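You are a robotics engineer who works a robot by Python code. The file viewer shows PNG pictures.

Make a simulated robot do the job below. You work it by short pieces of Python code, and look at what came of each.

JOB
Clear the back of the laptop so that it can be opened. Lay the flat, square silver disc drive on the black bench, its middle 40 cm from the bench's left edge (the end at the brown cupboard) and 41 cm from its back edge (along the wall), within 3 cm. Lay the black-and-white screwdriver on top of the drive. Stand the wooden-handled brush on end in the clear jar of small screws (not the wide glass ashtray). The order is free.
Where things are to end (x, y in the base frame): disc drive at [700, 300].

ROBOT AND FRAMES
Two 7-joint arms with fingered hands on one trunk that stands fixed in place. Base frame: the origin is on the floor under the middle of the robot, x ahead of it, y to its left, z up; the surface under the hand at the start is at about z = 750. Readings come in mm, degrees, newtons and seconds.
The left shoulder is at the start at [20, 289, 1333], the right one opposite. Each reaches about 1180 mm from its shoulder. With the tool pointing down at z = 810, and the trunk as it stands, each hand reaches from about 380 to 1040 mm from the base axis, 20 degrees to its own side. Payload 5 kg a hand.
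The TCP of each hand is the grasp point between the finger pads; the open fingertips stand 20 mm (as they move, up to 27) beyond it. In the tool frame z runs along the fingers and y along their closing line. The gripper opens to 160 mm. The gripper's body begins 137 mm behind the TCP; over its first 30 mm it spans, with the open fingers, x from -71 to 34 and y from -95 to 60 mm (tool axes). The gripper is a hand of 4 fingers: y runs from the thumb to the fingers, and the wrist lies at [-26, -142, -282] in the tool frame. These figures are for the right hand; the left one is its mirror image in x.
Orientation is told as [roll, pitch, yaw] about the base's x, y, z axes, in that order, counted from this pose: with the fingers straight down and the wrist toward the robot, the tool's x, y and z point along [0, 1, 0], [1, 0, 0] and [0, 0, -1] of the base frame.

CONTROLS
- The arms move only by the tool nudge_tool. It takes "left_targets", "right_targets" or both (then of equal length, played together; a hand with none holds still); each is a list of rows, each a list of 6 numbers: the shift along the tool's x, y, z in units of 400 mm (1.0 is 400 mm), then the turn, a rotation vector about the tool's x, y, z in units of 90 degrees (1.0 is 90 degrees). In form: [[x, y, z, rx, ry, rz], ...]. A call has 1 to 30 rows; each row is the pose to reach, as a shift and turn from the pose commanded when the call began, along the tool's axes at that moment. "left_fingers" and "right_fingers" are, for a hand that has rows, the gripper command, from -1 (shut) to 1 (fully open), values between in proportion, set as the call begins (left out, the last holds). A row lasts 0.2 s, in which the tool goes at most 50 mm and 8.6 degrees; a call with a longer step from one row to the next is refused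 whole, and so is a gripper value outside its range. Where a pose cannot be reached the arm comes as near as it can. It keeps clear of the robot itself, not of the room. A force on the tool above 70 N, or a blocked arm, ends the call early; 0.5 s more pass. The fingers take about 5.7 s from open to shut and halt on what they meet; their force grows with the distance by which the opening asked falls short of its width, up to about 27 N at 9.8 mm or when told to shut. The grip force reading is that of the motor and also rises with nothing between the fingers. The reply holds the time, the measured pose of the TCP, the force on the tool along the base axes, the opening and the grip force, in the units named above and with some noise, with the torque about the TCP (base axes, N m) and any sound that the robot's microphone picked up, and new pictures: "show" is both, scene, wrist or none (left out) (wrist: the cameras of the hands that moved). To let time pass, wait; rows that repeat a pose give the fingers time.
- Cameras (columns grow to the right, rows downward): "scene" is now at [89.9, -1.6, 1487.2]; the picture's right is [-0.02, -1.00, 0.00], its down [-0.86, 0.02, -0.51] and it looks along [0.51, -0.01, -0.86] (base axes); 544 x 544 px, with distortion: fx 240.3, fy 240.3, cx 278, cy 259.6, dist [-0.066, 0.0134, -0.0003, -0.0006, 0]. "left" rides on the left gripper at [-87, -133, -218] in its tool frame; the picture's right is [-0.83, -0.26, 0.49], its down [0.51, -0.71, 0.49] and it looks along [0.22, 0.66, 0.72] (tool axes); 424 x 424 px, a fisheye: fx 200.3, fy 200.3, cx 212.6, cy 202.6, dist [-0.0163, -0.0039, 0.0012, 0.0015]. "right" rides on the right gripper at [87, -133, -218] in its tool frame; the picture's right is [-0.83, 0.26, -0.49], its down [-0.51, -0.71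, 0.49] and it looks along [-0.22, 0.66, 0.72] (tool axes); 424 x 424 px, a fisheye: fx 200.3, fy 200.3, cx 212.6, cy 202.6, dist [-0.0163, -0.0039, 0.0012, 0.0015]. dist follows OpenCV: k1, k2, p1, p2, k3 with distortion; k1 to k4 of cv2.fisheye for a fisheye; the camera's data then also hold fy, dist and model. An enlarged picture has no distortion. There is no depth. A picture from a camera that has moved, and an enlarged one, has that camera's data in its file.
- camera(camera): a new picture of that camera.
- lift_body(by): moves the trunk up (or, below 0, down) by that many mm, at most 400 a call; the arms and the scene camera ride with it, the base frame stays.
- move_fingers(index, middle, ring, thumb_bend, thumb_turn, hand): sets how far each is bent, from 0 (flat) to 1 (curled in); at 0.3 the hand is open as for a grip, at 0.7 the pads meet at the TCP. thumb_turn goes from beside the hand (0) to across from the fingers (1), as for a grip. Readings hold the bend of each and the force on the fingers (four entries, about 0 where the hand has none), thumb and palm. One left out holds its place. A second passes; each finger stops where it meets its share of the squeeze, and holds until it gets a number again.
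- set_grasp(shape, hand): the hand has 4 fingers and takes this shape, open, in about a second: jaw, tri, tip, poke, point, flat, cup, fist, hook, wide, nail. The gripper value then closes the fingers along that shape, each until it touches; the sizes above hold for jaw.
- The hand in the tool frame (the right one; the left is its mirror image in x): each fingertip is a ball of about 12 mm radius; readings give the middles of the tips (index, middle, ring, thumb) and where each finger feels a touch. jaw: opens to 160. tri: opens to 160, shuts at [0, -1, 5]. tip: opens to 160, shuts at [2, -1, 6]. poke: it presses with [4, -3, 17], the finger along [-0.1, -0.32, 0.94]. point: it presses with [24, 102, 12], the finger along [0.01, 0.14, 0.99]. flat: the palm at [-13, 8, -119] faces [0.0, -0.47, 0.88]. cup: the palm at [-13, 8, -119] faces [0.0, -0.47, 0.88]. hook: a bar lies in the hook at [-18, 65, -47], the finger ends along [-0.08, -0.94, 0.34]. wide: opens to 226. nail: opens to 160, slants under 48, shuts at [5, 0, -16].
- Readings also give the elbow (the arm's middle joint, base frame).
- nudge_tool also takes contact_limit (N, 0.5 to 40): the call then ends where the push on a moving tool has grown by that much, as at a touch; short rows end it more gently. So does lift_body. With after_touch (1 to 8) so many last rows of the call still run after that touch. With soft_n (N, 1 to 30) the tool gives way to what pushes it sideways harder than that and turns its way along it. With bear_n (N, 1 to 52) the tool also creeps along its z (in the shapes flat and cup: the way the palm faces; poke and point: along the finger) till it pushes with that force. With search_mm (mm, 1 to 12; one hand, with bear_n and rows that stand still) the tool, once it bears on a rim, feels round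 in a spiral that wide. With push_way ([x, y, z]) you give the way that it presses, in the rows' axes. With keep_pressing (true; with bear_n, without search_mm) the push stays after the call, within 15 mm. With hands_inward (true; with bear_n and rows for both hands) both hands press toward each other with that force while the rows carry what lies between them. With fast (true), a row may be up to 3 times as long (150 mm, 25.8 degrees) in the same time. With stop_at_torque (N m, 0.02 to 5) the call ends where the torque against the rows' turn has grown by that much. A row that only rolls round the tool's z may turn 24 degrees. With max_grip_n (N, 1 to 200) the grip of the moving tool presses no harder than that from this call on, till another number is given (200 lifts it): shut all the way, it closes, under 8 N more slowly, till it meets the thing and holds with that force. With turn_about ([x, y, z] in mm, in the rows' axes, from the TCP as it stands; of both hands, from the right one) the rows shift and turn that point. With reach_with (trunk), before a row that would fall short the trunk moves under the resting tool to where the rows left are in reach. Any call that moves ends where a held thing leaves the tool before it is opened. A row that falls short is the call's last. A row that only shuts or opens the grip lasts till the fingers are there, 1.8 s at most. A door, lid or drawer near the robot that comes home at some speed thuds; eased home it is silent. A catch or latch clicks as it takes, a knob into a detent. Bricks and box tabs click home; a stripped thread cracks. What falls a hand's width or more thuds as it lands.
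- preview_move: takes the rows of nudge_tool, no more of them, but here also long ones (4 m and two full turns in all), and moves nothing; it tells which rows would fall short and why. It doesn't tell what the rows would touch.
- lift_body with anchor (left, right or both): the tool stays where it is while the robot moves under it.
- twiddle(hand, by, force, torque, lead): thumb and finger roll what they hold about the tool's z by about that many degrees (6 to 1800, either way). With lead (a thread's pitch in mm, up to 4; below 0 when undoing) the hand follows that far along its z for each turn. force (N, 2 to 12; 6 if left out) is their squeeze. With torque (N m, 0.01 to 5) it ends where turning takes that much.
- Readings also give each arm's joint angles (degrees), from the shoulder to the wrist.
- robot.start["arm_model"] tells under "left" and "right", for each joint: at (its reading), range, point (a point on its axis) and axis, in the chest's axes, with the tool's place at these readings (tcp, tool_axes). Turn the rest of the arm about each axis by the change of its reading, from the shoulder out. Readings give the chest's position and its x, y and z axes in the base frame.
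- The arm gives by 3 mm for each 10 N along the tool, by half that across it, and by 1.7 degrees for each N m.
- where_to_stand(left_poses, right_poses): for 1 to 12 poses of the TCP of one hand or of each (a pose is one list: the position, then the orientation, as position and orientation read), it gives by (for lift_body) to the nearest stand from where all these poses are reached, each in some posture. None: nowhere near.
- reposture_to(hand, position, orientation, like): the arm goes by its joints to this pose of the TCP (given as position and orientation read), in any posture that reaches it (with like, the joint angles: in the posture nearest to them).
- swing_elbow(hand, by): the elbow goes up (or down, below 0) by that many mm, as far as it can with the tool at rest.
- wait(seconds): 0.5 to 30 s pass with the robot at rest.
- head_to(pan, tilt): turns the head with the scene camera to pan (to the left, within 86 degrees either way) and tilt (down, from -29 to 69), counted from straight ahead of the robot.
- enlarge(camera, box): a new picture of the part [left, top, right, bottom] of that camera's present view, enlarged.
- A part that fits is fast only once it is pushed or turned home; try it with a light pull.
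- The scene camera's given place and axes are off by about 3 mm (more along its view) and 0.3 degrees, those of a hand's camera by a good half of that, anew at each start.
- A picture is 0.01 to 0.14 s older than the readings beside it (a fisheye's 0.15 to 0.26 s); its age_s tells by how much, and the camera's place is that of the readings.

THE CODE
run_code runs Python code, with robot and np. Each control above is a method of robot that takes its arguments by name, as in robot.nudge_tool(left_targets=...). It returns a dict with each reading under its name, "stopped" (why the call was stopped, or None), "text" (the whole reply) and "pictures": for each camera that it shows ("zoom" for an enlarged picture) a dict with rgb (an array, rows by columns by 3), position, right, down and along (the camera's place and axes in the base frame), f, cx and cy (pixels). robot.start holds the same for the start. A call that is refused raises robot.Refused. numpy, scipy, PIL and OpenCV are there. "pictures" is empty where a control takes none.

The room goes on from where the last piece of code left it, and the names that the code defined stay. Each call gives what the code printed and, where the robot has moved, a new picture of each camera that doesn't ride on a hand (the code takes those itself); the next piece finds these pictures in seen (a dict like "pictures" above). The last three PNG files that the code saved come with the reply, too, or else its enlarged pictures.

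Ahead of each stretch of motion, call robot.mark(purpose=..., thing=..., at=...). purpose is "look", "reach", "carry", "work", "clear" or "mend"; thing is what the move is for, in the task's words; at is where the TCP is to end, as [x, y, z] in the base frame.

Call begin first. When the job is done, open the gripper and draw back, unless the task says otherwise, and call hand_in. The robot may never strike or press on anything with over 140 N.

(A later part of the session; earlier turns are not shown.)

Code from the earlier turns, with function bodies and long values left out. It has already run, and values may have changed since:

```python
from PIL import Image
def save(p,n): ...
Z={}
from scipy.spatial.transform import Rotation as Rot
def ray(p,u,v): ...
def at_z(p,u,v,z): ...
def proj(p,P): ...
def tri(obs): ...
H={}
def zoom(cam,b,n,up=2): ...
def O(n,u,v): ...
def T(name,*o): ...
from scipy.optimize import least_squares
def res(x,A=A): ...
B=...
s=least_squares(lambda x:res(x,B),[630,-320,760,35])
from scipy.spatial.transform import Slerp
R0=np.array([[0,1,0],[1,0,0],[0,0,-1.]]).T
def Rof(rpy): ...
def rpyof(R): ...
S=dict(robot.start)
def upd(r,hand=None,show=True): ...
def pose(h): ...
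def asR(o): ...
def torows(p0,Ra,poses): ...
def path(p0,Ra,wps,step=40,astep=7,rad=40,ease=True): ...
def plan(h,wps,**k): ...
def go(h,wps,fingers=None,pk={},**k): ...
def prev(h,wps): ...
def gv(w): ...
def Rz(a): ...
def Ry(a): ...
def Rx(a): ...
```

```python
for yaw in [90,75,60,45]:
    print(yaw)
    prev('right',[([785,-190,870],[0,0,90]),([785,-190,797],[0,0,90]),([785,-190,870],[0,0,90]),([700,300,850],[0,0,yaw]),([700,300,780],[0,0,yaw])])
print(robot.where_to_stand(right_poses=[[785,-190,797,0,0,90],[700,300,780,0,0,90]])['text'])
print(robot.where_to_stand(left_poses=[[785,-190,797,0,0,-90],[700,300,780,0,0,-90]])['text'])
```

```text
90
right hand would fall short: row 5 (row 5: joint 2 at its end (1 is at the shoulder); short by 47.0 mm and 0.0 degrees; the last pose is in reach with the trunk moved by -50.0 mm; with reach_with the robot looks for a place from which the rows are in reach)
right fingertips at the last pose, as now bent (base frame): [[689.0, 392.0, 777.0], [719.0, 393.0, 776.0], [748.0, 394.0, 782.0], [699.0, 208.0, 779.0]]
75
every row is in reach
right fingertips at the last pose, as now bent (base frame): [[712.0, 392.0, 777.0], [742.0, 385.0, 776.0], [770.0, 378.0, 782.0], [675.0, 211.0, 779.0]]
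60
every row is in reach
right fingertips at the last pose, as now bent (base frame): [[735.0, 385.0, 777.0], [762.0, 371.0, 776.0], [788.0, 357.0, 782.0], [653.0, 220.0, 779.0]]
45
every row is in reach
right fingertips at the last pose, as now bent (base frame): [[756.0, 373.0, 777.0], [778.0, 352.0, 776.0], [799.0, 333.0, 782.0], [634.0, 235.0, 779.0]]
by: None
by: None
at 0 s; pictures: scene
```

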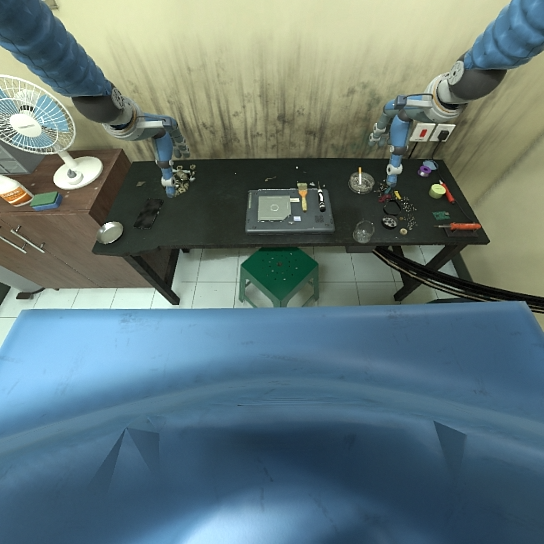

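```python
prev('right',[([785,-190,870],[0,0,90]),([700,330,850],[0,0,45]),([700,330,750],[0,0,45])])
robot.mark(purpose='reach',thing='silver disc drive',at=[748,2,799])
upd(robot.set_grasp(shape='tri',hand='left'),'left')
r=go('left',[([748,2,880],[0,0,0]),([748,2,825],[0,0,0])],fingers=gv(145),pk=dict(rad=60),show='wrist')
Image.fromarray(r['pictures']['left']['rgb']).resize((848,848),Image.LANCZOS).save('w.png')
zoom('scene',[240,160,325,245],'s1')
```

```text
every row is in reach
right fingertips at the last pose, as now bent (base frame): [[756.0, 403.0, 747.0], [778.0, 383.0, 746.0], [799.0, 363.0, 752.0], [634.0, 265.0, 749.0]]
t 0.9 stopped None
   left_position [716.1, 305.6, 998.5]
   left_orientation [0.2, 0.1, 0.0]
   left_contact_force [0.2, 0.2, -0.2]
   left_moment [0.05, 0.01, -0.06]
   left_grip_width 158.0
   left_finger_force 0.0
   left_shape tri
   left_bend [0.31, 0.3, 0.94, 0.3, 0.97]
   left_finger forces [0.1, 0.1, 0.0, 0.1, 0.0, 0.1]
   left_fingertips [[-14.9, 91.1, 4.7], [14.8, 92.1, 6.1], [44.2, -11.1, -84.2], [-0.2, -92.9, 3.3]]
   left_joint angles [137.6, 4.9, -1.9, 110.6, -5.2, 10.5, -0.1]
   left_elbow [345.1, 328.9, 1637.7]
12 rows
t 5.0 stopped None
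   left_position [746.3, 3.7, 826.5]
   left_orientation [-0.1, 0.0, 0.0]
   left_contact_force [-0.4, 0.3, -0.2]
   left_moment [-0.02, 0.0, -0.03]
   left_grip_width 144.8
   left_finger_force 0.1
   left_shape tri
   left_bend [0.34, 0.34, 0.95, 0.34, 0.98]
   left_finger forces [0.0, 0.0, 0.0, 0.0, 0.0, 0.0]
   left_fingertips [[-15.0, 84.9, 6.4], [16.1, 84.6, 5.6], [45.0, -11.5, -85.9], [-0.4, -87.2, 4.9]]
   left_joint angles [113.5, -17.1, 15.0, 88.2, 57.2, 22.1, -42.0]
   left_elbow [424.7, 147.6, 1470.5]
   left joints allow a turn about the tool's z of [110.0, -90.0]
s1 (544, 544) 1514.8
at 5 s; pictures: scene, w.png, s1.png
```

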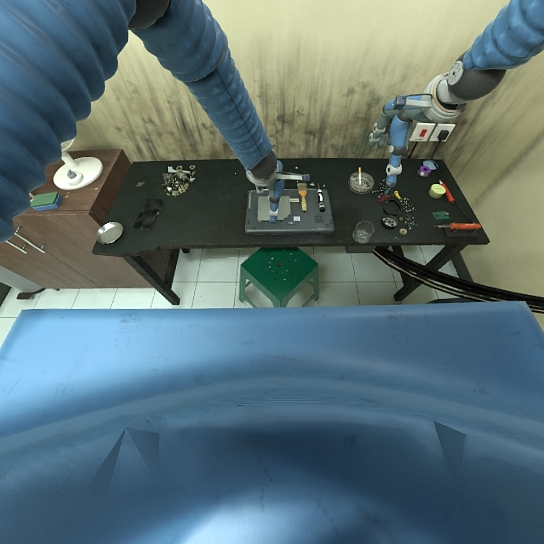

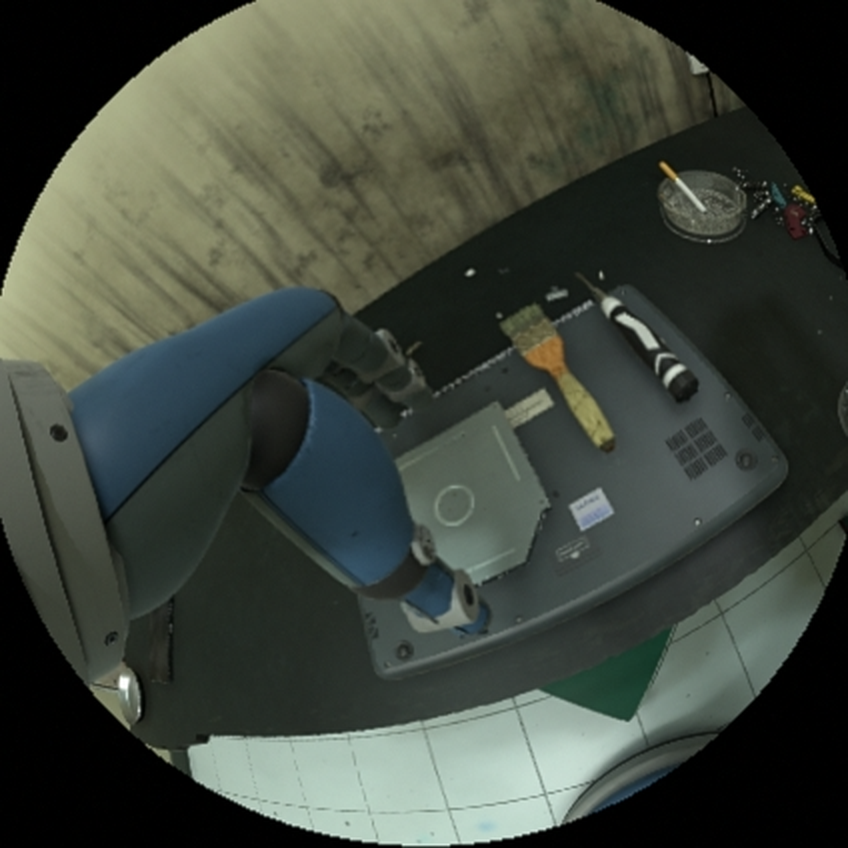

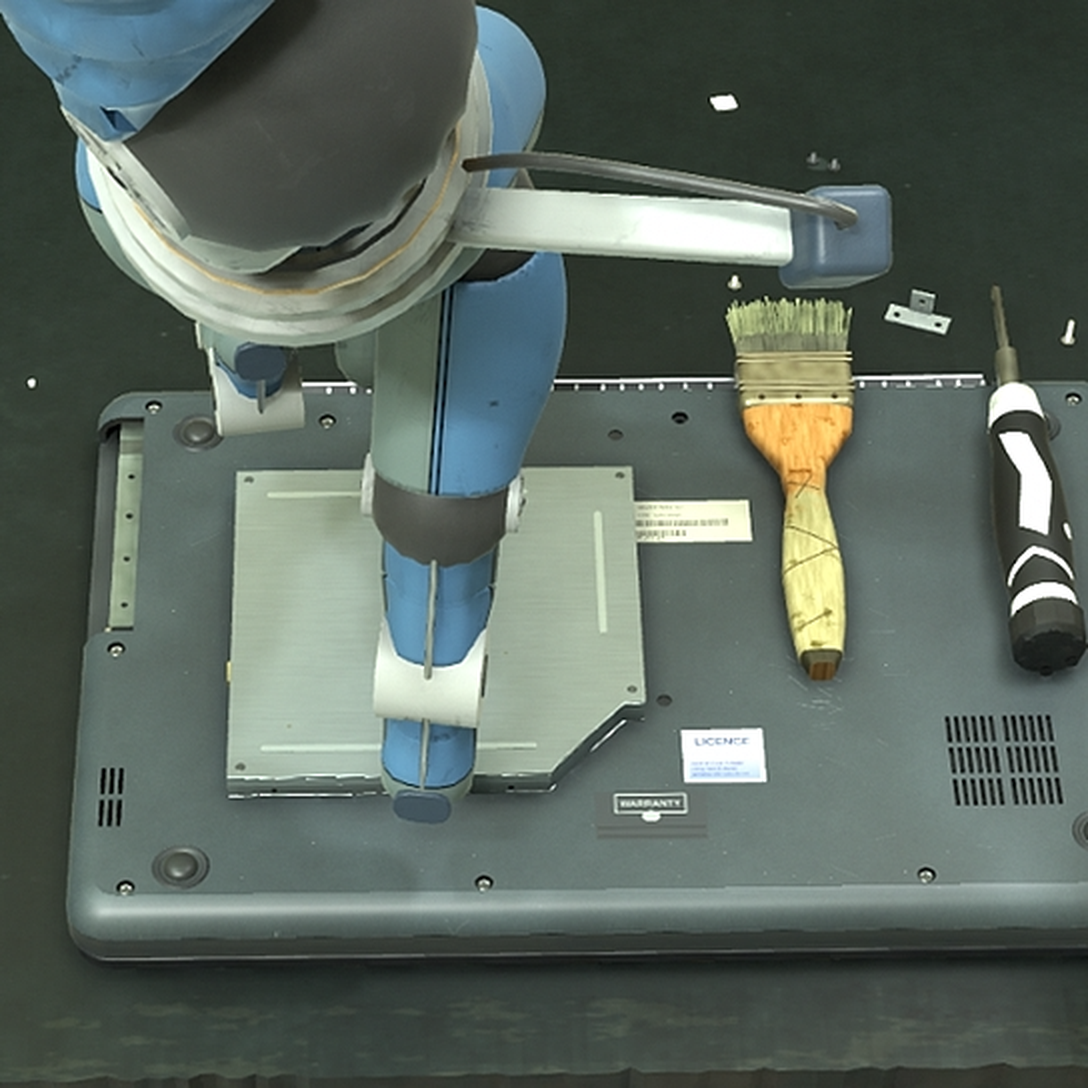

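```python
zoom('left',[190,190,320,320],'l2D')
zoom('left',[240,130,355,235],'l2T')
```

```text
l2D (424, 424) 507.6
l2T (424, 424) 534.7
at 5 s; pictures: l2D.png, l2T.png
```

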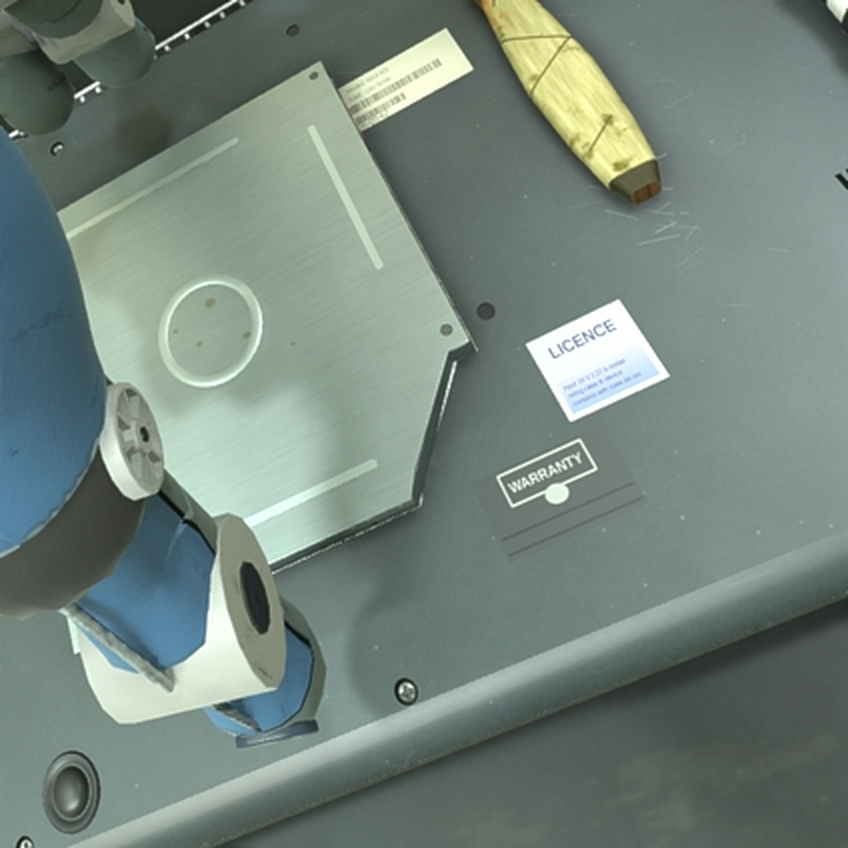

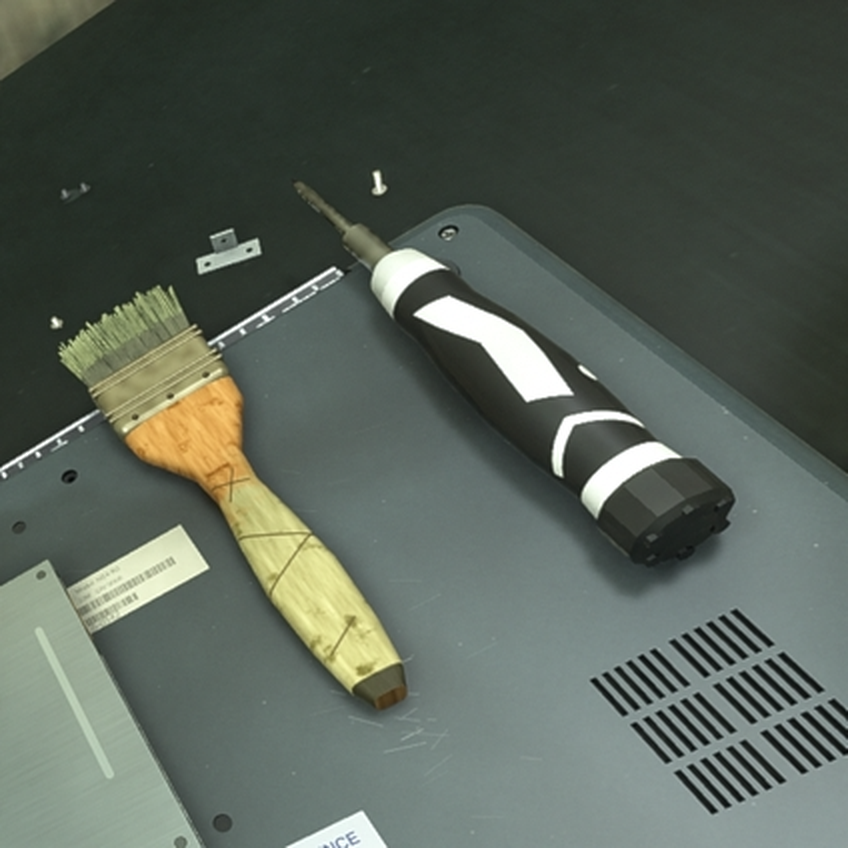

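```python
T('drive screw BR',('l2D',314,76),('lD',418,157),('rD',814,402))
T('drive screw FR',('l2D',446,329),('lD',752,367),('rD',602,602))
T('ring',('l2D',211,333),('lD',386,410),('rD',484,434))
T('drive c BR',('l2D',319,62),('lD',420,142),('rD',834,402))
T('drive c FR2',('l2D',412,500),('lD',777,519),('rD',417,647))
T('lap screw',('l2D',406,691),('lD',820,699),('rD',227,722))
T('lap label',('l2D',446,29),('lD',574,101),('rT',274,331))
T('lic',('l2D',669,376),('rD',664,754),('lT',501,712))
T('brush end',('l2T',392,697),('rT',134,595),('lT',445,612))
T('brush rivet mid',('l2T',171,396),('rT',428,251),('lT',183,467))
T('brush x',('l2T',311,534),('rT',303,451),('lT',341,533))
T('brush knot',('l2T',351,620),('rT',204,526),('lT',402,573))
T('sd tip',('l2T',295,182),('rT',748,258),('lT',234,337))
T('sd end',('l2T',685,528),('rT',420,719),('lT',660,497))
T('sd chevron',('l2T',566,417),('rT',490,586),('lT',557,444))
T('bench plate',('l2T',207,264),('rT',693,214),('lT',119,404))
T('bench plate2',('l2T',249,250),('rT',725,248),('lT',147,394))
```

```text
drive screw BR [807.5 -60.3 785.7] [1.8, 0.4, 2.1]
drive screw FR [716.5 -60.3 785.8] [1.4, 0.2, 1.5]
ring [746.5  -0.4 785.5] [1.8, 0.1, 1.8]
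drive c BR [811.5 -64.3 785.2] [1.5, 0.4, 1.8]
drive c FR2 [683.7 -34.6 785.4] [1.6, 0.2, 1.4]
lap screw [649.5 -13.4 776.4] [1.3, 0.3, 1.5]
lap label [ 805.3 -102.6  775.6] [1.6, 0.3, 2.0]
lic [ 687.  -100.5  775.8] [1.3, 1.8, 0.5]
brush end [ 727.6 -120.9  780.3] [1.5, 1.8, 0.3]
brush rivet mid [ 841.6 -121.   786.3] [1.6, 2.3, 0.7]
brush x [ 776.6 -129.1  782.7] [1.3, 1.9, 0.7]
brush knot [ 747.8 -123.6  784.8] [1.3, 1.7, 0.4]
sd tip [ 892.  -190.8  787.6] [1.7, 1.4, 0.3]
sd end [ 728.3 -190.9  788.1] [1.5, 1.3, 0.2]
sd chevron [ 761.3 -187.3  797.9] [1.4, 1.5, 0.4]
bench plate [ 919.6 -164.8  750.9] [1.5, 2.7, 1.2]
bench plate2 [ 916.9 -178.9  748.4] [1.8, 2.1, 0.4]
at 5 s; pictures: none, as the robot has not moved
```

```python
r=go('left',[([748.3,2,810],[0,0,0]),([748.3,2,792],[0,0,0])],pk=dict(step=3.5,rad=3),contact_limit=2.5,show='wrist')
print(r['text'][:300])
zoom('left',[165,180,305,320],'l3')
zoom('right',[33,165,95,227],'r3')
```

```text
12 rows
t 8.0 stopped stopped in row 12 (left hand): the force on the tool changed by as much as was asked; the commanded pose now lies on the row's line, as far along as the tool got
   left_position [748.5, 1.0, 797.2]
   left_orientation [-0.1, 0.0, 0.1]
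   left_contact_force [-0.5, 0.3, 0.7]
   left_moment [0.01, -0.05, 0.04]
   left_grip_width 144.8
   left_finger_force 0.0
   left_shape tri
   left_bend [0.34, 0.34, 0.95, 0.34, 0.98]
   left_finger forces [0.1, 0.5, 0.1, 0.1, 0.1, 0.0]
   left_fingertips [[-15.0, 84.9, 6.4], [16.1, 84.6, 5.6], [45.0, -11.5, -85.9], [-0.4, -87.2, 4.9]]
   left_touch [None, [23.2, 87.5, 21.2], None, None]
   left_joint angles [107.5, -10.5, 22.3, 85.3, 56.8, 29.5, -51.1]
   left_elbow [446.9, 195.6, 1433.7]
   left joints allow a turn about the tool's z of [110.0, -90.0]
t: 8.0
left_position: [748.5, 1.0, 797.2]
left_orientation: [-0.1, 0.0, 0.1]
left_contact_force: [-0.5, 0.3, 0.7]
left_moment: [0.01, -0.05, 0.04]
left_grip_width: 144.8
left_finger_force: 0.0
left_shape: tri
left_bend: [0.34, 0.34, 0.95, 0.34, 0.98]
left_finger forces: [0.1, 0.5, 0.1, 0.1, 0.1, 0.0
l3 (424, 424) 493.2
r3 (424, 424) 659.8
at 8 s; pictures: scene, l3.png, r3.png
```

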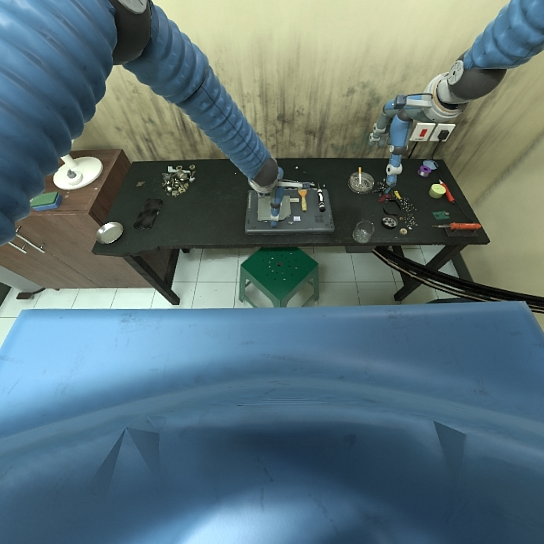

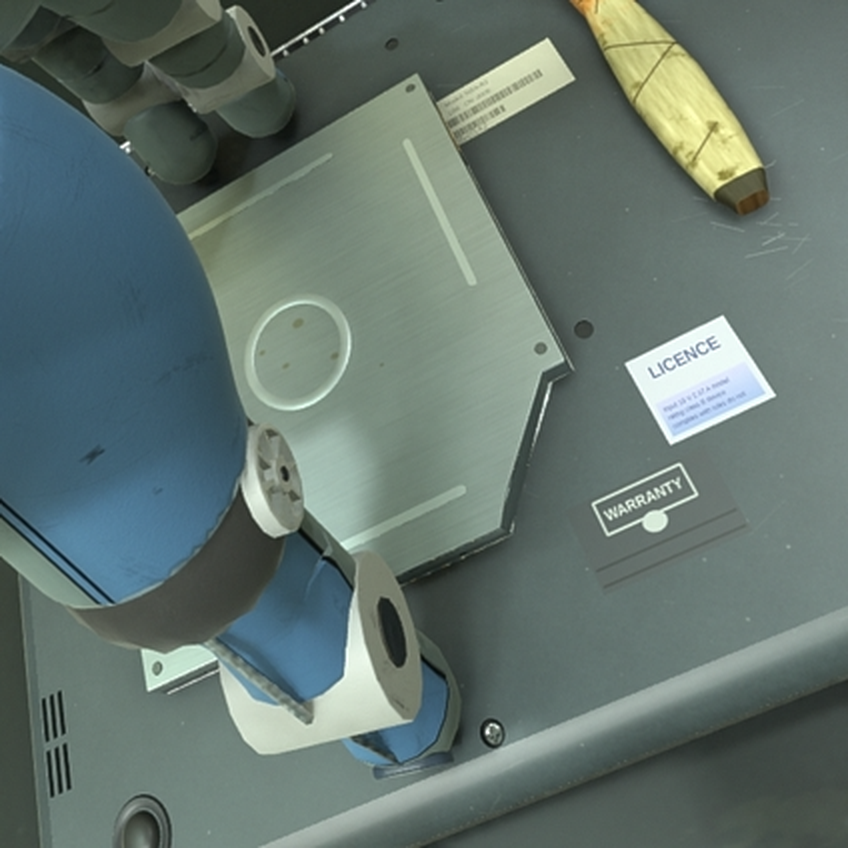

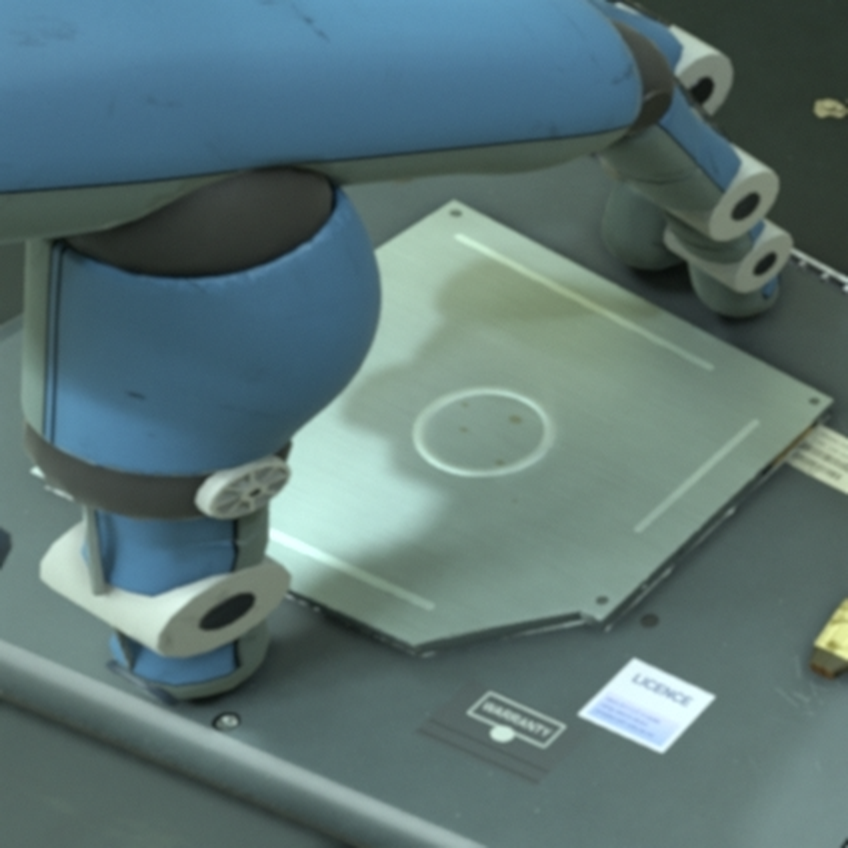

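```python
r=upd(robot.nudge_tool(left_targets=[[0]*6]*2,left_fingers=-1,max_grip_n=14,bear_n=1.5),'left')
print(r['text'][-400:])
zoom('left',[165,180,305,320],'l3')
zoom('right',[33,165,95,227],'r3')
```

```text
t 9.8 stopped None
   left_position [748.4, 1.0, 797.7]
   left_orientation [-0.1, 0.0, 0.1]
   left_contact_force [0.7, -0.1, 2.0]
   left_mean force [0.01, -0.34, 1.67]
   left_moment [0.01, -0.03, -0.02]
   left_grip_width 120.1
   left_finger_force 5.0
   left_shape tri
   left_bend [0.4, 0.39, 0.98, 0.4, 0.99]
   left_finger forces [2.1, 1.7, 0.0, 0.1, 3.2, 0.0]
   left_fingertips [[-14.6, 72.3, 6.5], [15.4, 74.2, 6.1], [45.5, -10.7, -92.9], [0.2, -73.0, 4.5]]
   left_touch [[-15.9, 63.8, 11.9], [15.1, 63.7, 11.4], None, [0.0, -63.9, 12.0]]
   left_joint angles [107.5, -10.5, 22.3, 85.3, 57.0, 29.3, -51.2]
   left_elbow [448.6, 197.4, 1435.4]
   left joints allow a turn about the tool's z of [110.0, -90.0]
8, 5.3], [-47.9, 92.7, 0.2], [0.9, -92.9, 2.8]]
right_joint angles: [144.0, 7.2, -3.4, 113.3, -10.1, 6.8, 2.2]
right_elbow: [309.1, -345.0, 1669.6]
left joints allow a turn about the tool's z of: [110.0, -90.0]
trunk travel left (down, up): [-334.0, 356.0]
chest position: [11.3, -2.3, 1332.5]
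chest axes: [[1.0, 0.0, -0.0082], [0.0, 1.0, 0.0019], [0.0082, -0.0019, 1.0]]
head pan, tilt: [-1.2, 58.6]
l3 (424, 424) 493.2
r3 (424, 424) 659.8
at 10 s; pictures: scene, l3.png, r3.png
```

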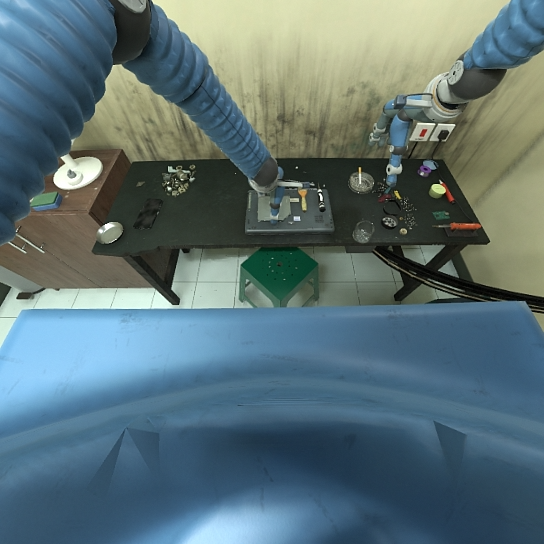

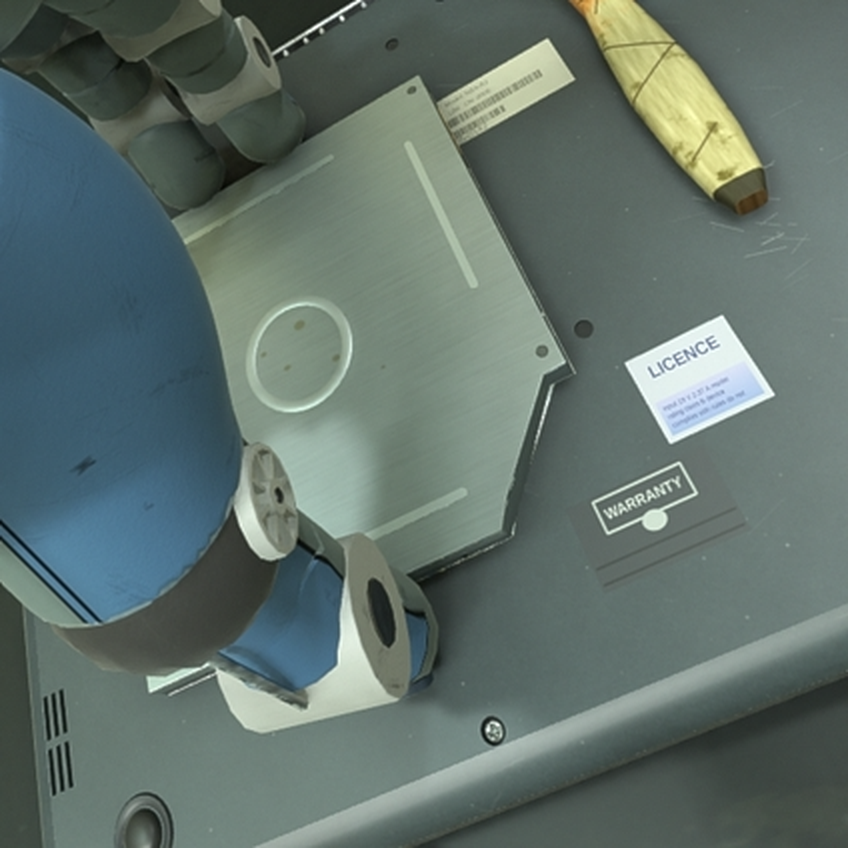

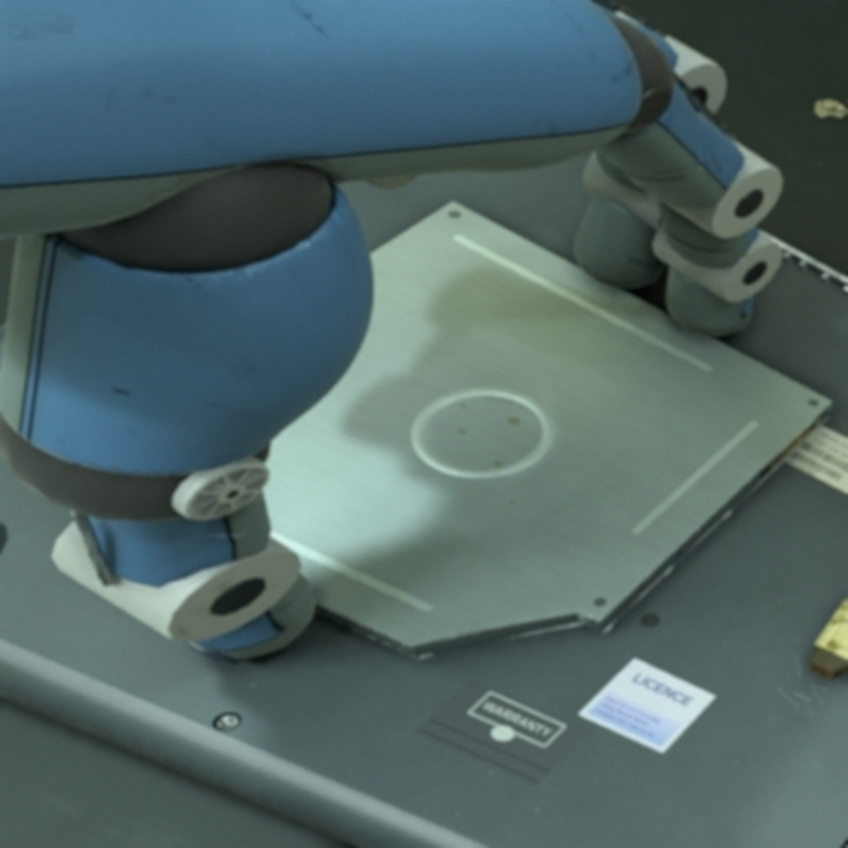

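```python
r=robot.camera(camera='scene');print(r['text'][:900])
print(proj(r['pictures']['scene'],[[675,1,785]]),proj(H['right'],[[675,1,785],[820,1,785]]))
zoom('right',[38,197,60,219],'r3')
zoom('right',[66,170,88,192],'r4')
zoom('scene',[260,205,286,231],'s3')
```

```text
taken
[[273.7 222.1]] [[ 46.  216.7]
 [ 78.  177.9]]
r3 (424, 424) 1581.7
r4 (424, 424) 1581.7
s3 (544, 544) 3339.7
at 10 s; pictures: r3.png, r4.png, s3.png
```

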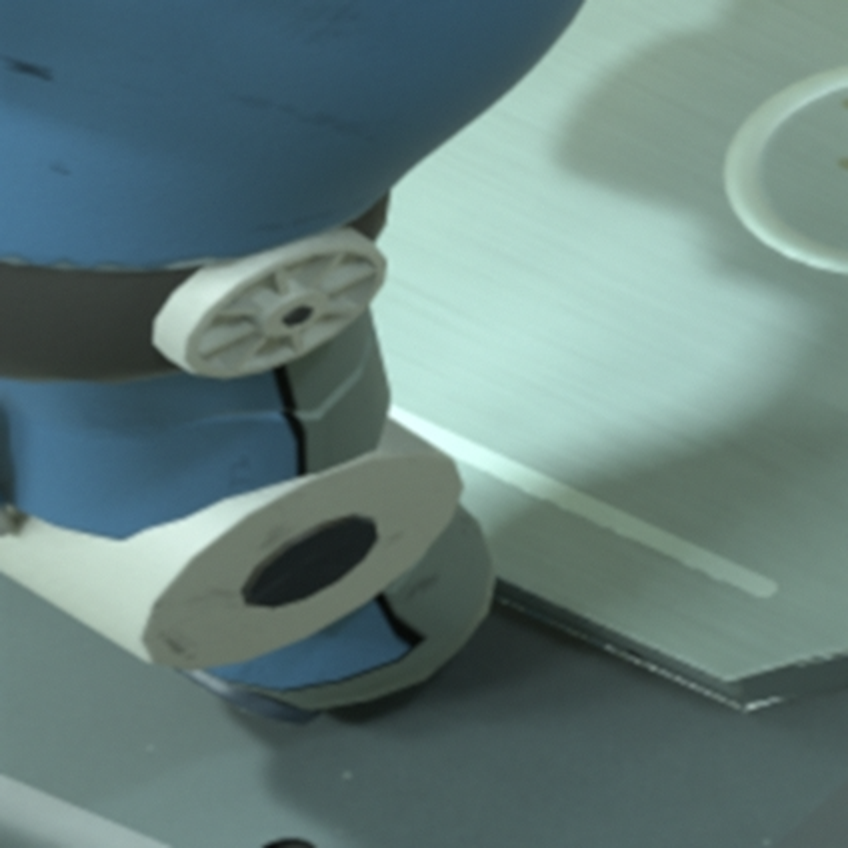

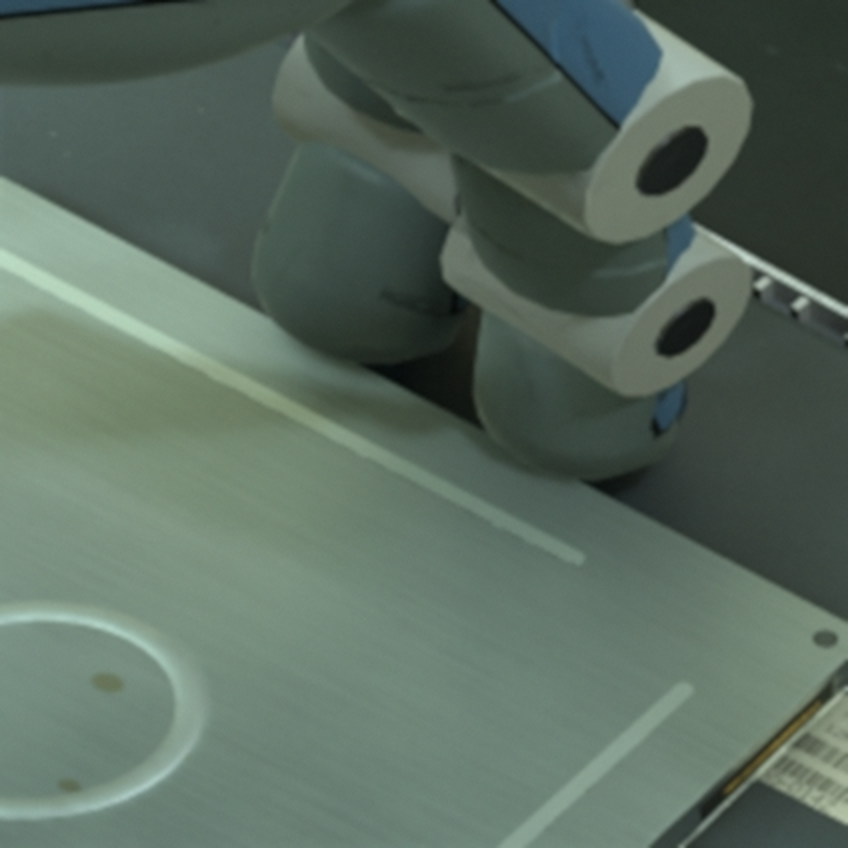

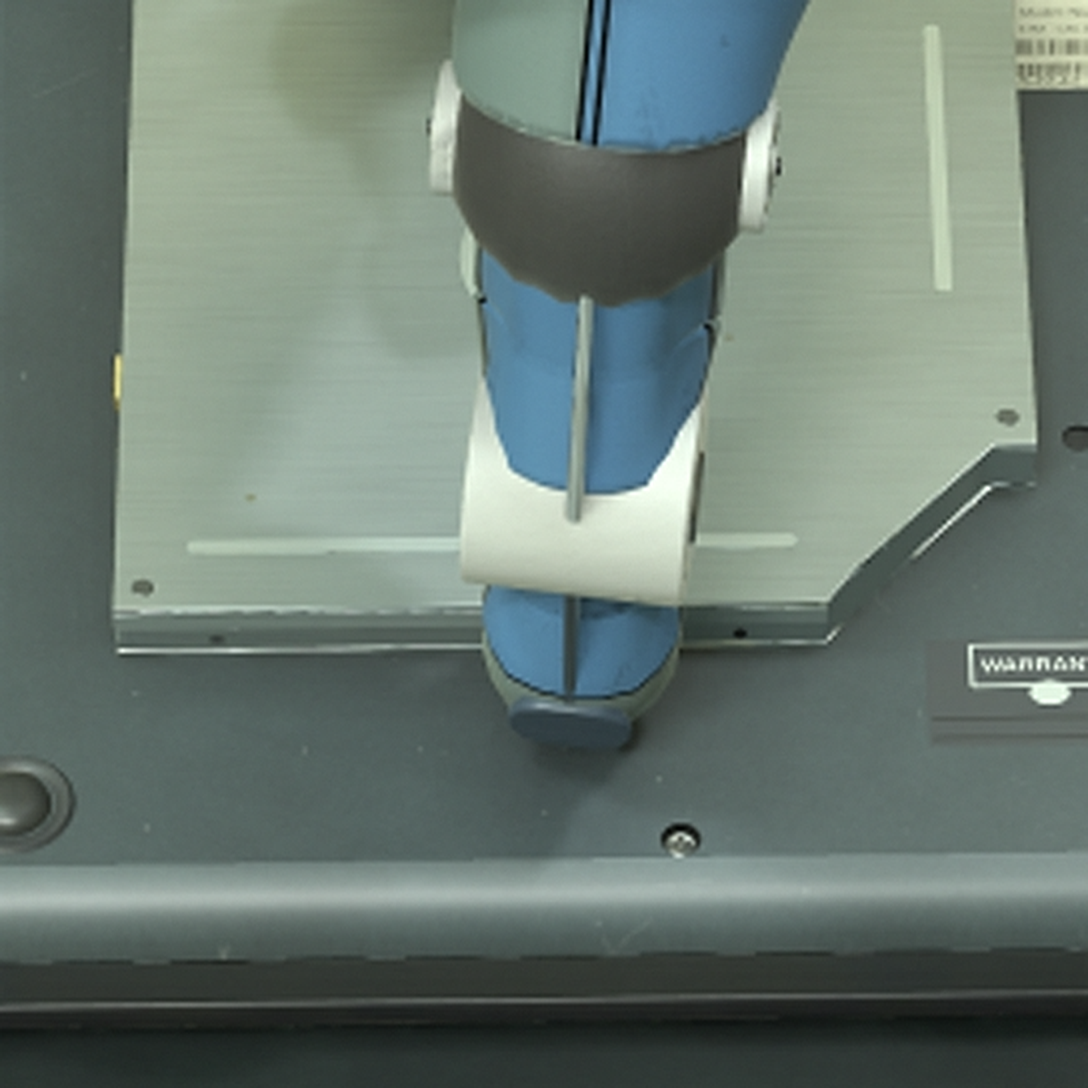

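```python
robot.mark(purpose='carry',thing='silver disc drive',at=[700,302,772])
r=upd(robot.nudge_tool(left_targets=[[0,0,-d/400,0,0,0] for d in [0.5,1.5,3,5,7]]),'left')
print(r['text'][-300:])
zoom('left',[165,180,305,320],'l3')
zoom('scene',[260,205,286,231],'s3')
```

```text
t 11.3 stopped None
   left_position [748.5, 1.8, 805.0]
   left_orientation [-0.1, 0.1, 0.0]
   left_contact_force [0.4, 0.2, 0.6]
   left_moment [-0.01, 0.01, -0.02]
   left_grip_width 109.9
   left_finger_force 0.0
   left_shape tri
   left_bend [0.42, 0.42, 0.98, 0.43, 0.99]
   left_finger forces [0.2, 0.1, 0.0, 0.1, 0.2, 0.0]
   left_fingertips [[-14.9, 66.9, 7.0], [15.0, 67.6, 5.7], [45.6, -9.8, -94.7], [0.0, -65.4, 5.6]]
   left_joint angles [108.4, -10.3, 22.4, 86.1, 57.2, 29.2, -51.3]
   left_elbow [447.2, 195.8, 1438.9]
   left joints allow a turn about the tool's z of [110.0, -90.0]
 6.8, 2.2]
right_elbow: [309.1, -345.0, 1669.6]
left joints allow a turn about the tool's z of: [110.0, -90.0]
trunk travel left (down, up): [-334.0, 356.0]
chest position: [11.4, -2.3, 1332.5]
chest axes: [[1.0, 0.0, -0.0083], [0.0, 1.0, 0.0019], [0.0083, -0.0019, 1.0]]
head pan, tilt: [-1.2, 58.6]
l3 (424, 424) 493.2
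s3 (544, 544) 3339.7
at 11 s; pictures: scene, l3.png, s3.png
```

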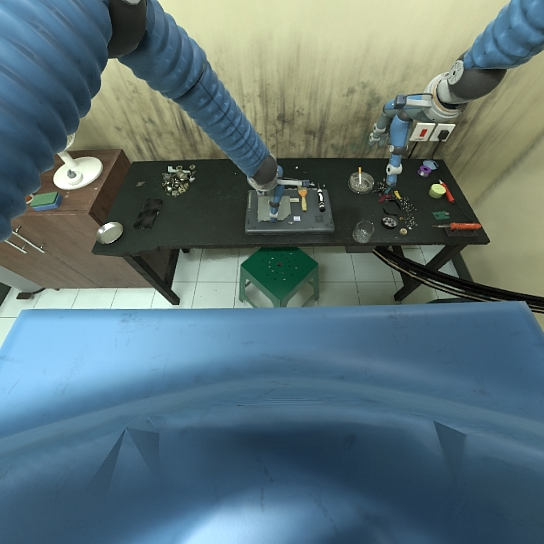

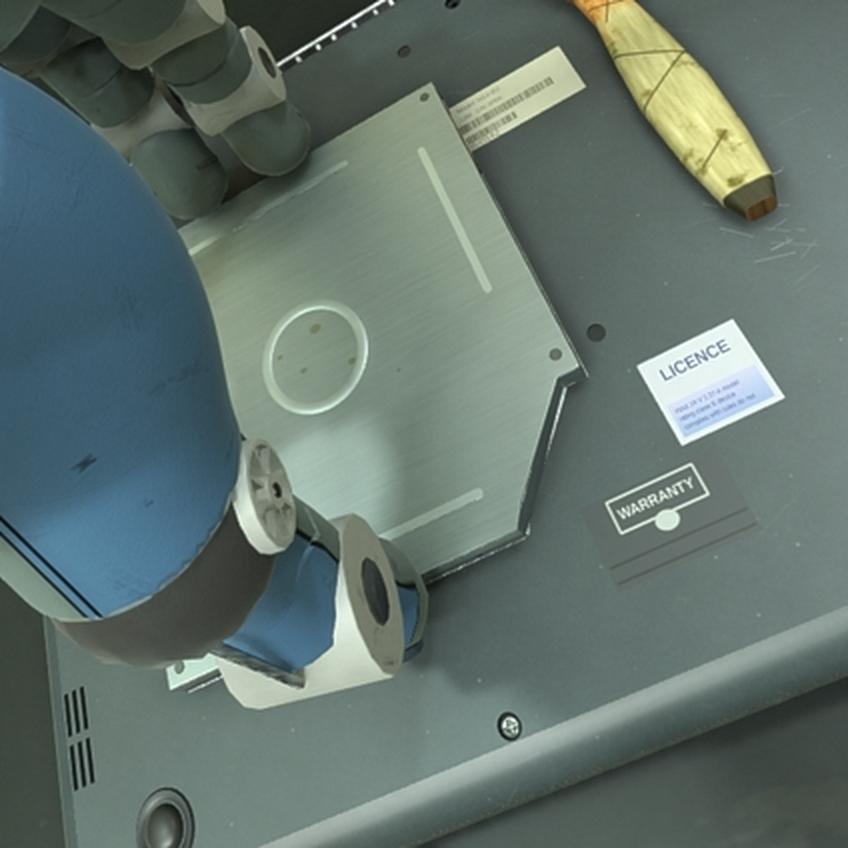

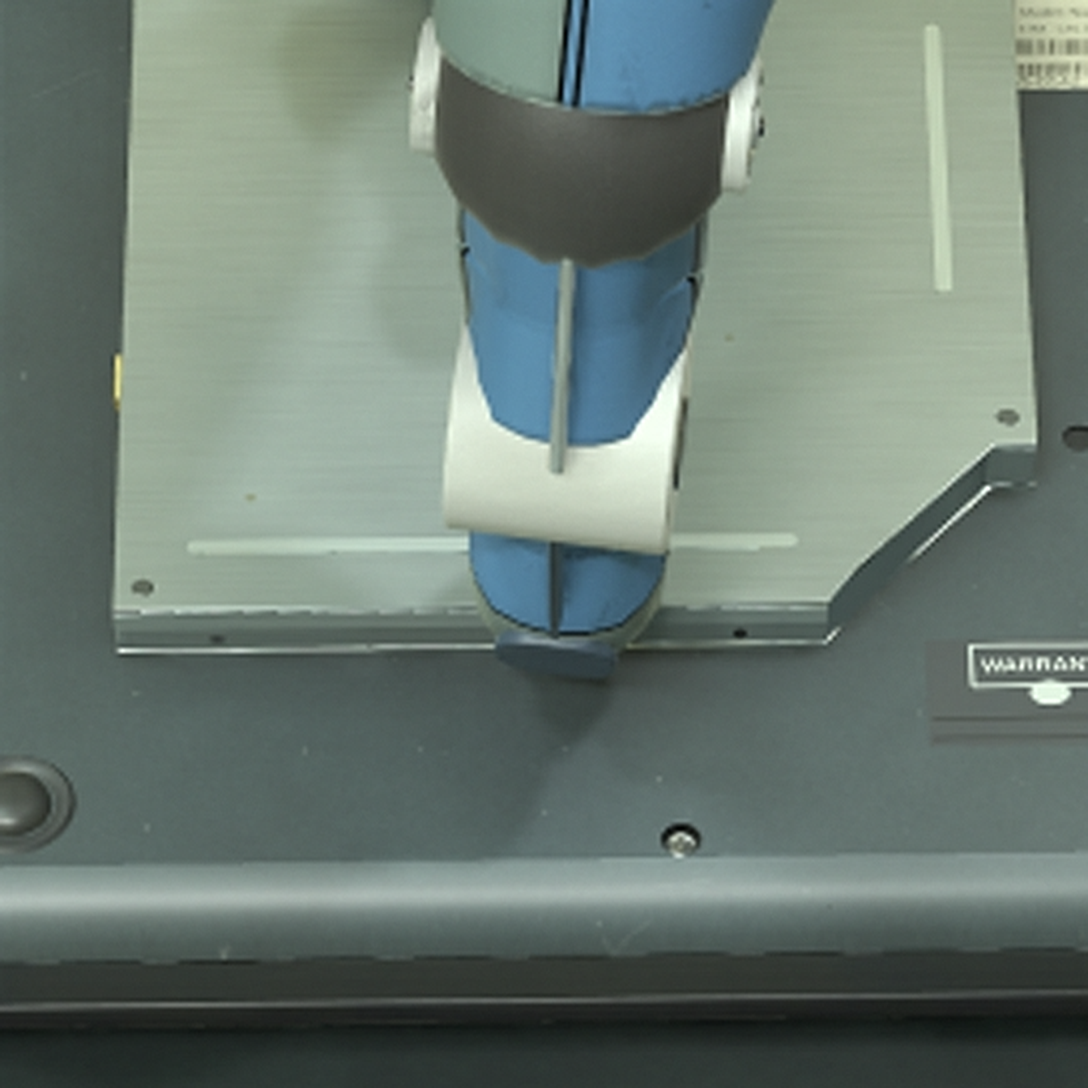

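```python
def tool_at_x(h,n,u,v,x):
    p0,R=pose(h);o,d=ray(*O(n,u,v));o=R.T@(o-p0);d=R.T@d
    return o+d*(x-o[0])/d[0]
def totool(h,X):
    p0,R=pose(h);return R.T@(X-p0)
for uv in [(392,632),(382,612),(375,590)]: print('thumb hub',tool_at_x('left','l3',*uv,-13))
for uv in [(257,42),(262,50),(265,66)]: print('index hub',tool_at_x('left','l3',*uv,-27))
zoom('right',[38,192,64,218],'r3')
zoom('left',[195,265,255,325],'l4')
zoom('scene',[362,110,412,190],'s4')
```

```text
thumb hub [-13.  -82.5 -15.7]
thumb hub [-13.  -78.9 -17.7]
thumb hub [-13.  -74.7 -17.7]
index hub [-27.   91.1  -6.5]
index hub [-27.   89.1  -4.4]
index hub [-27.   79.   -7.6]
r3 (424, 424) 1446.0
l4 (424, 424) 1065.9
s4 (544, 544) 1526.2
at 11 s; pictures: r3.png, l4.png, s4.png
```

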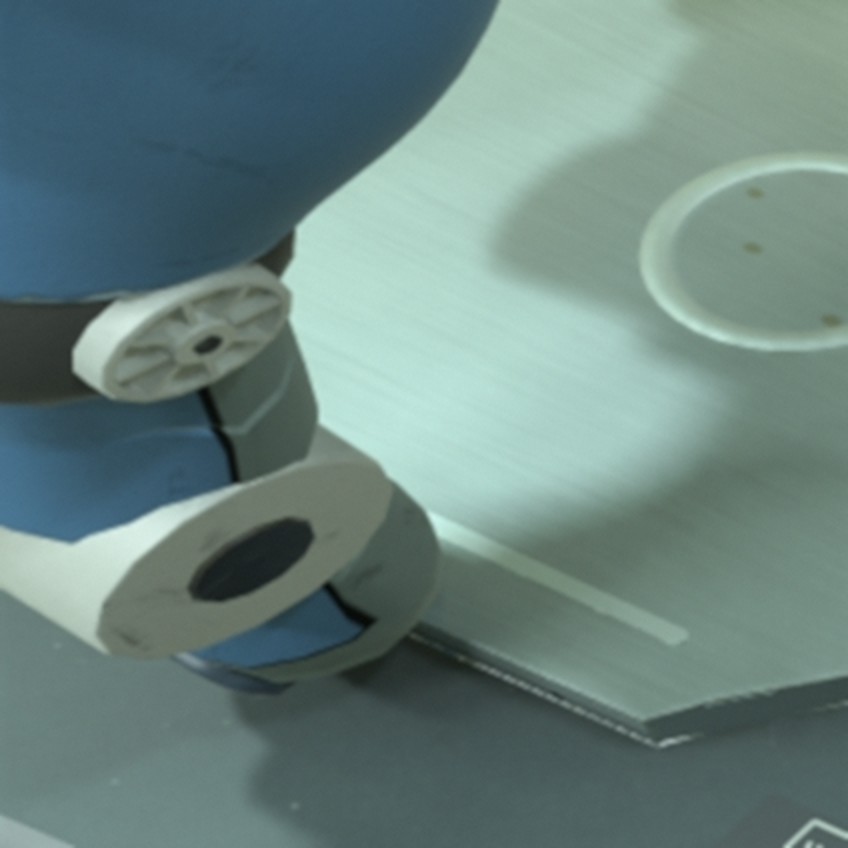

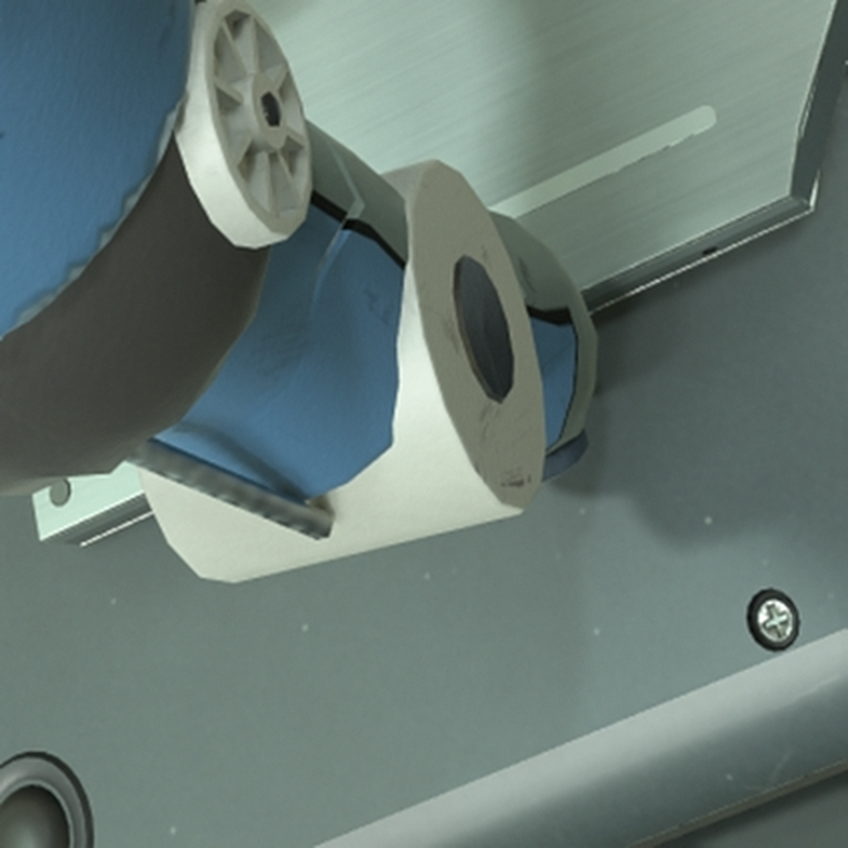

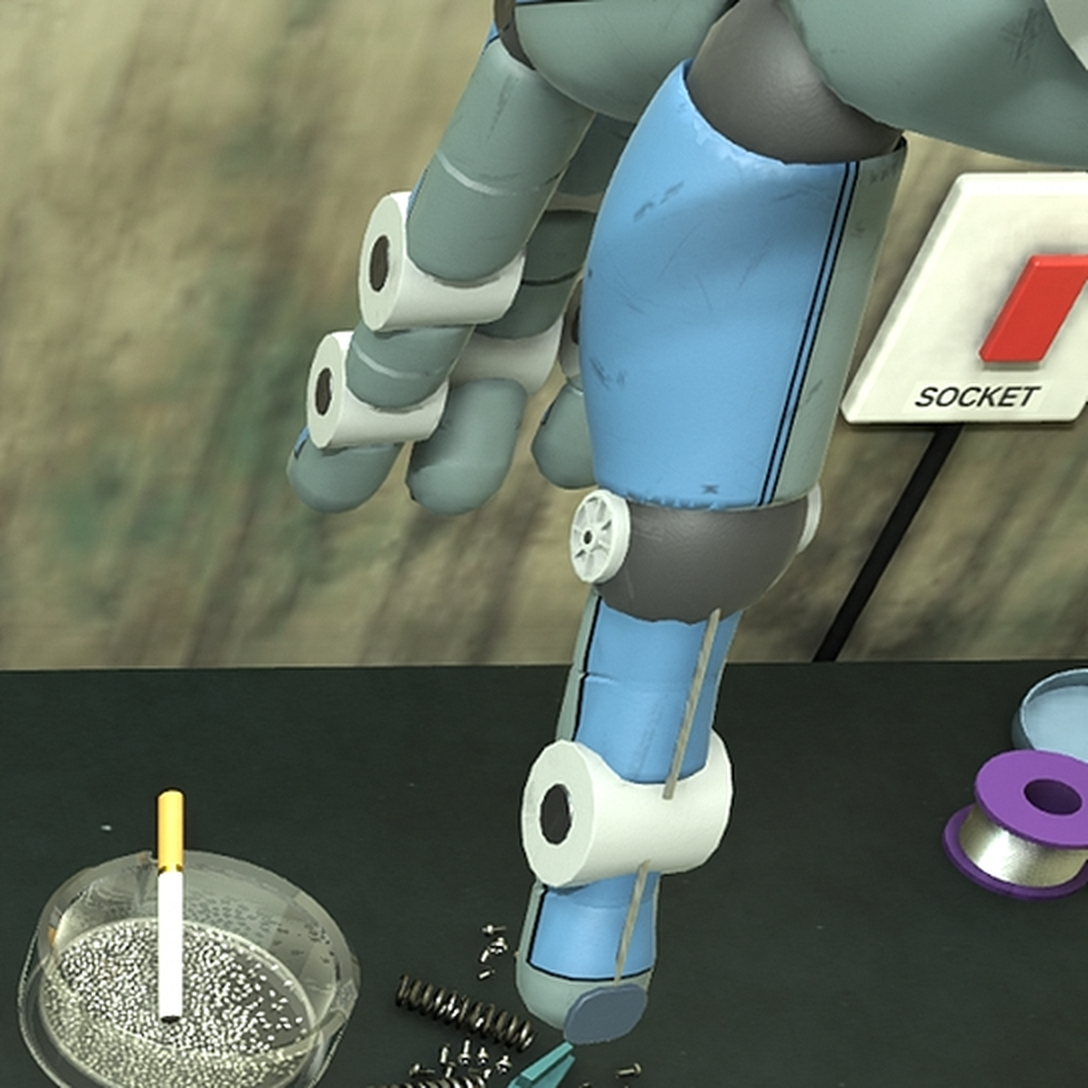

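```python
T('strip L',('sL',107,252),('rD',580,135))
T('strip R',('sL',861,245),('l2T',337,268),('lT',272,391))
T('lap screw back',('sL',203,291),('rD',625,211),('l2D',57,149))
for uv in [(300,264),(450,262),(60,261)]: print(at_z(*O('sL',*uv),776))
for uv in [(700,222),(780,262)]: print(at_z(*O('rD',*uv),776))
zoom('right',[72,158,104,190],'r3')
```

```text
strip L [863.4  66.  776.6] [0.9, 0.9]
strip R [ 862.5 -185.8  773.3] [1.1, 1.2, 0.4]
lap screw back [843.6  34.3 776.7] [0.7, 2.1, 1.6]
[855.9   1.6 776. ]
[855.8 -48.  776. ]
[859.  81. 776.]
[856.9  17.8 776. ]
[858.3 -10.8 776. ]
r3 (424, 424) 1574.0
at 11 s; pictures: r3.png
```

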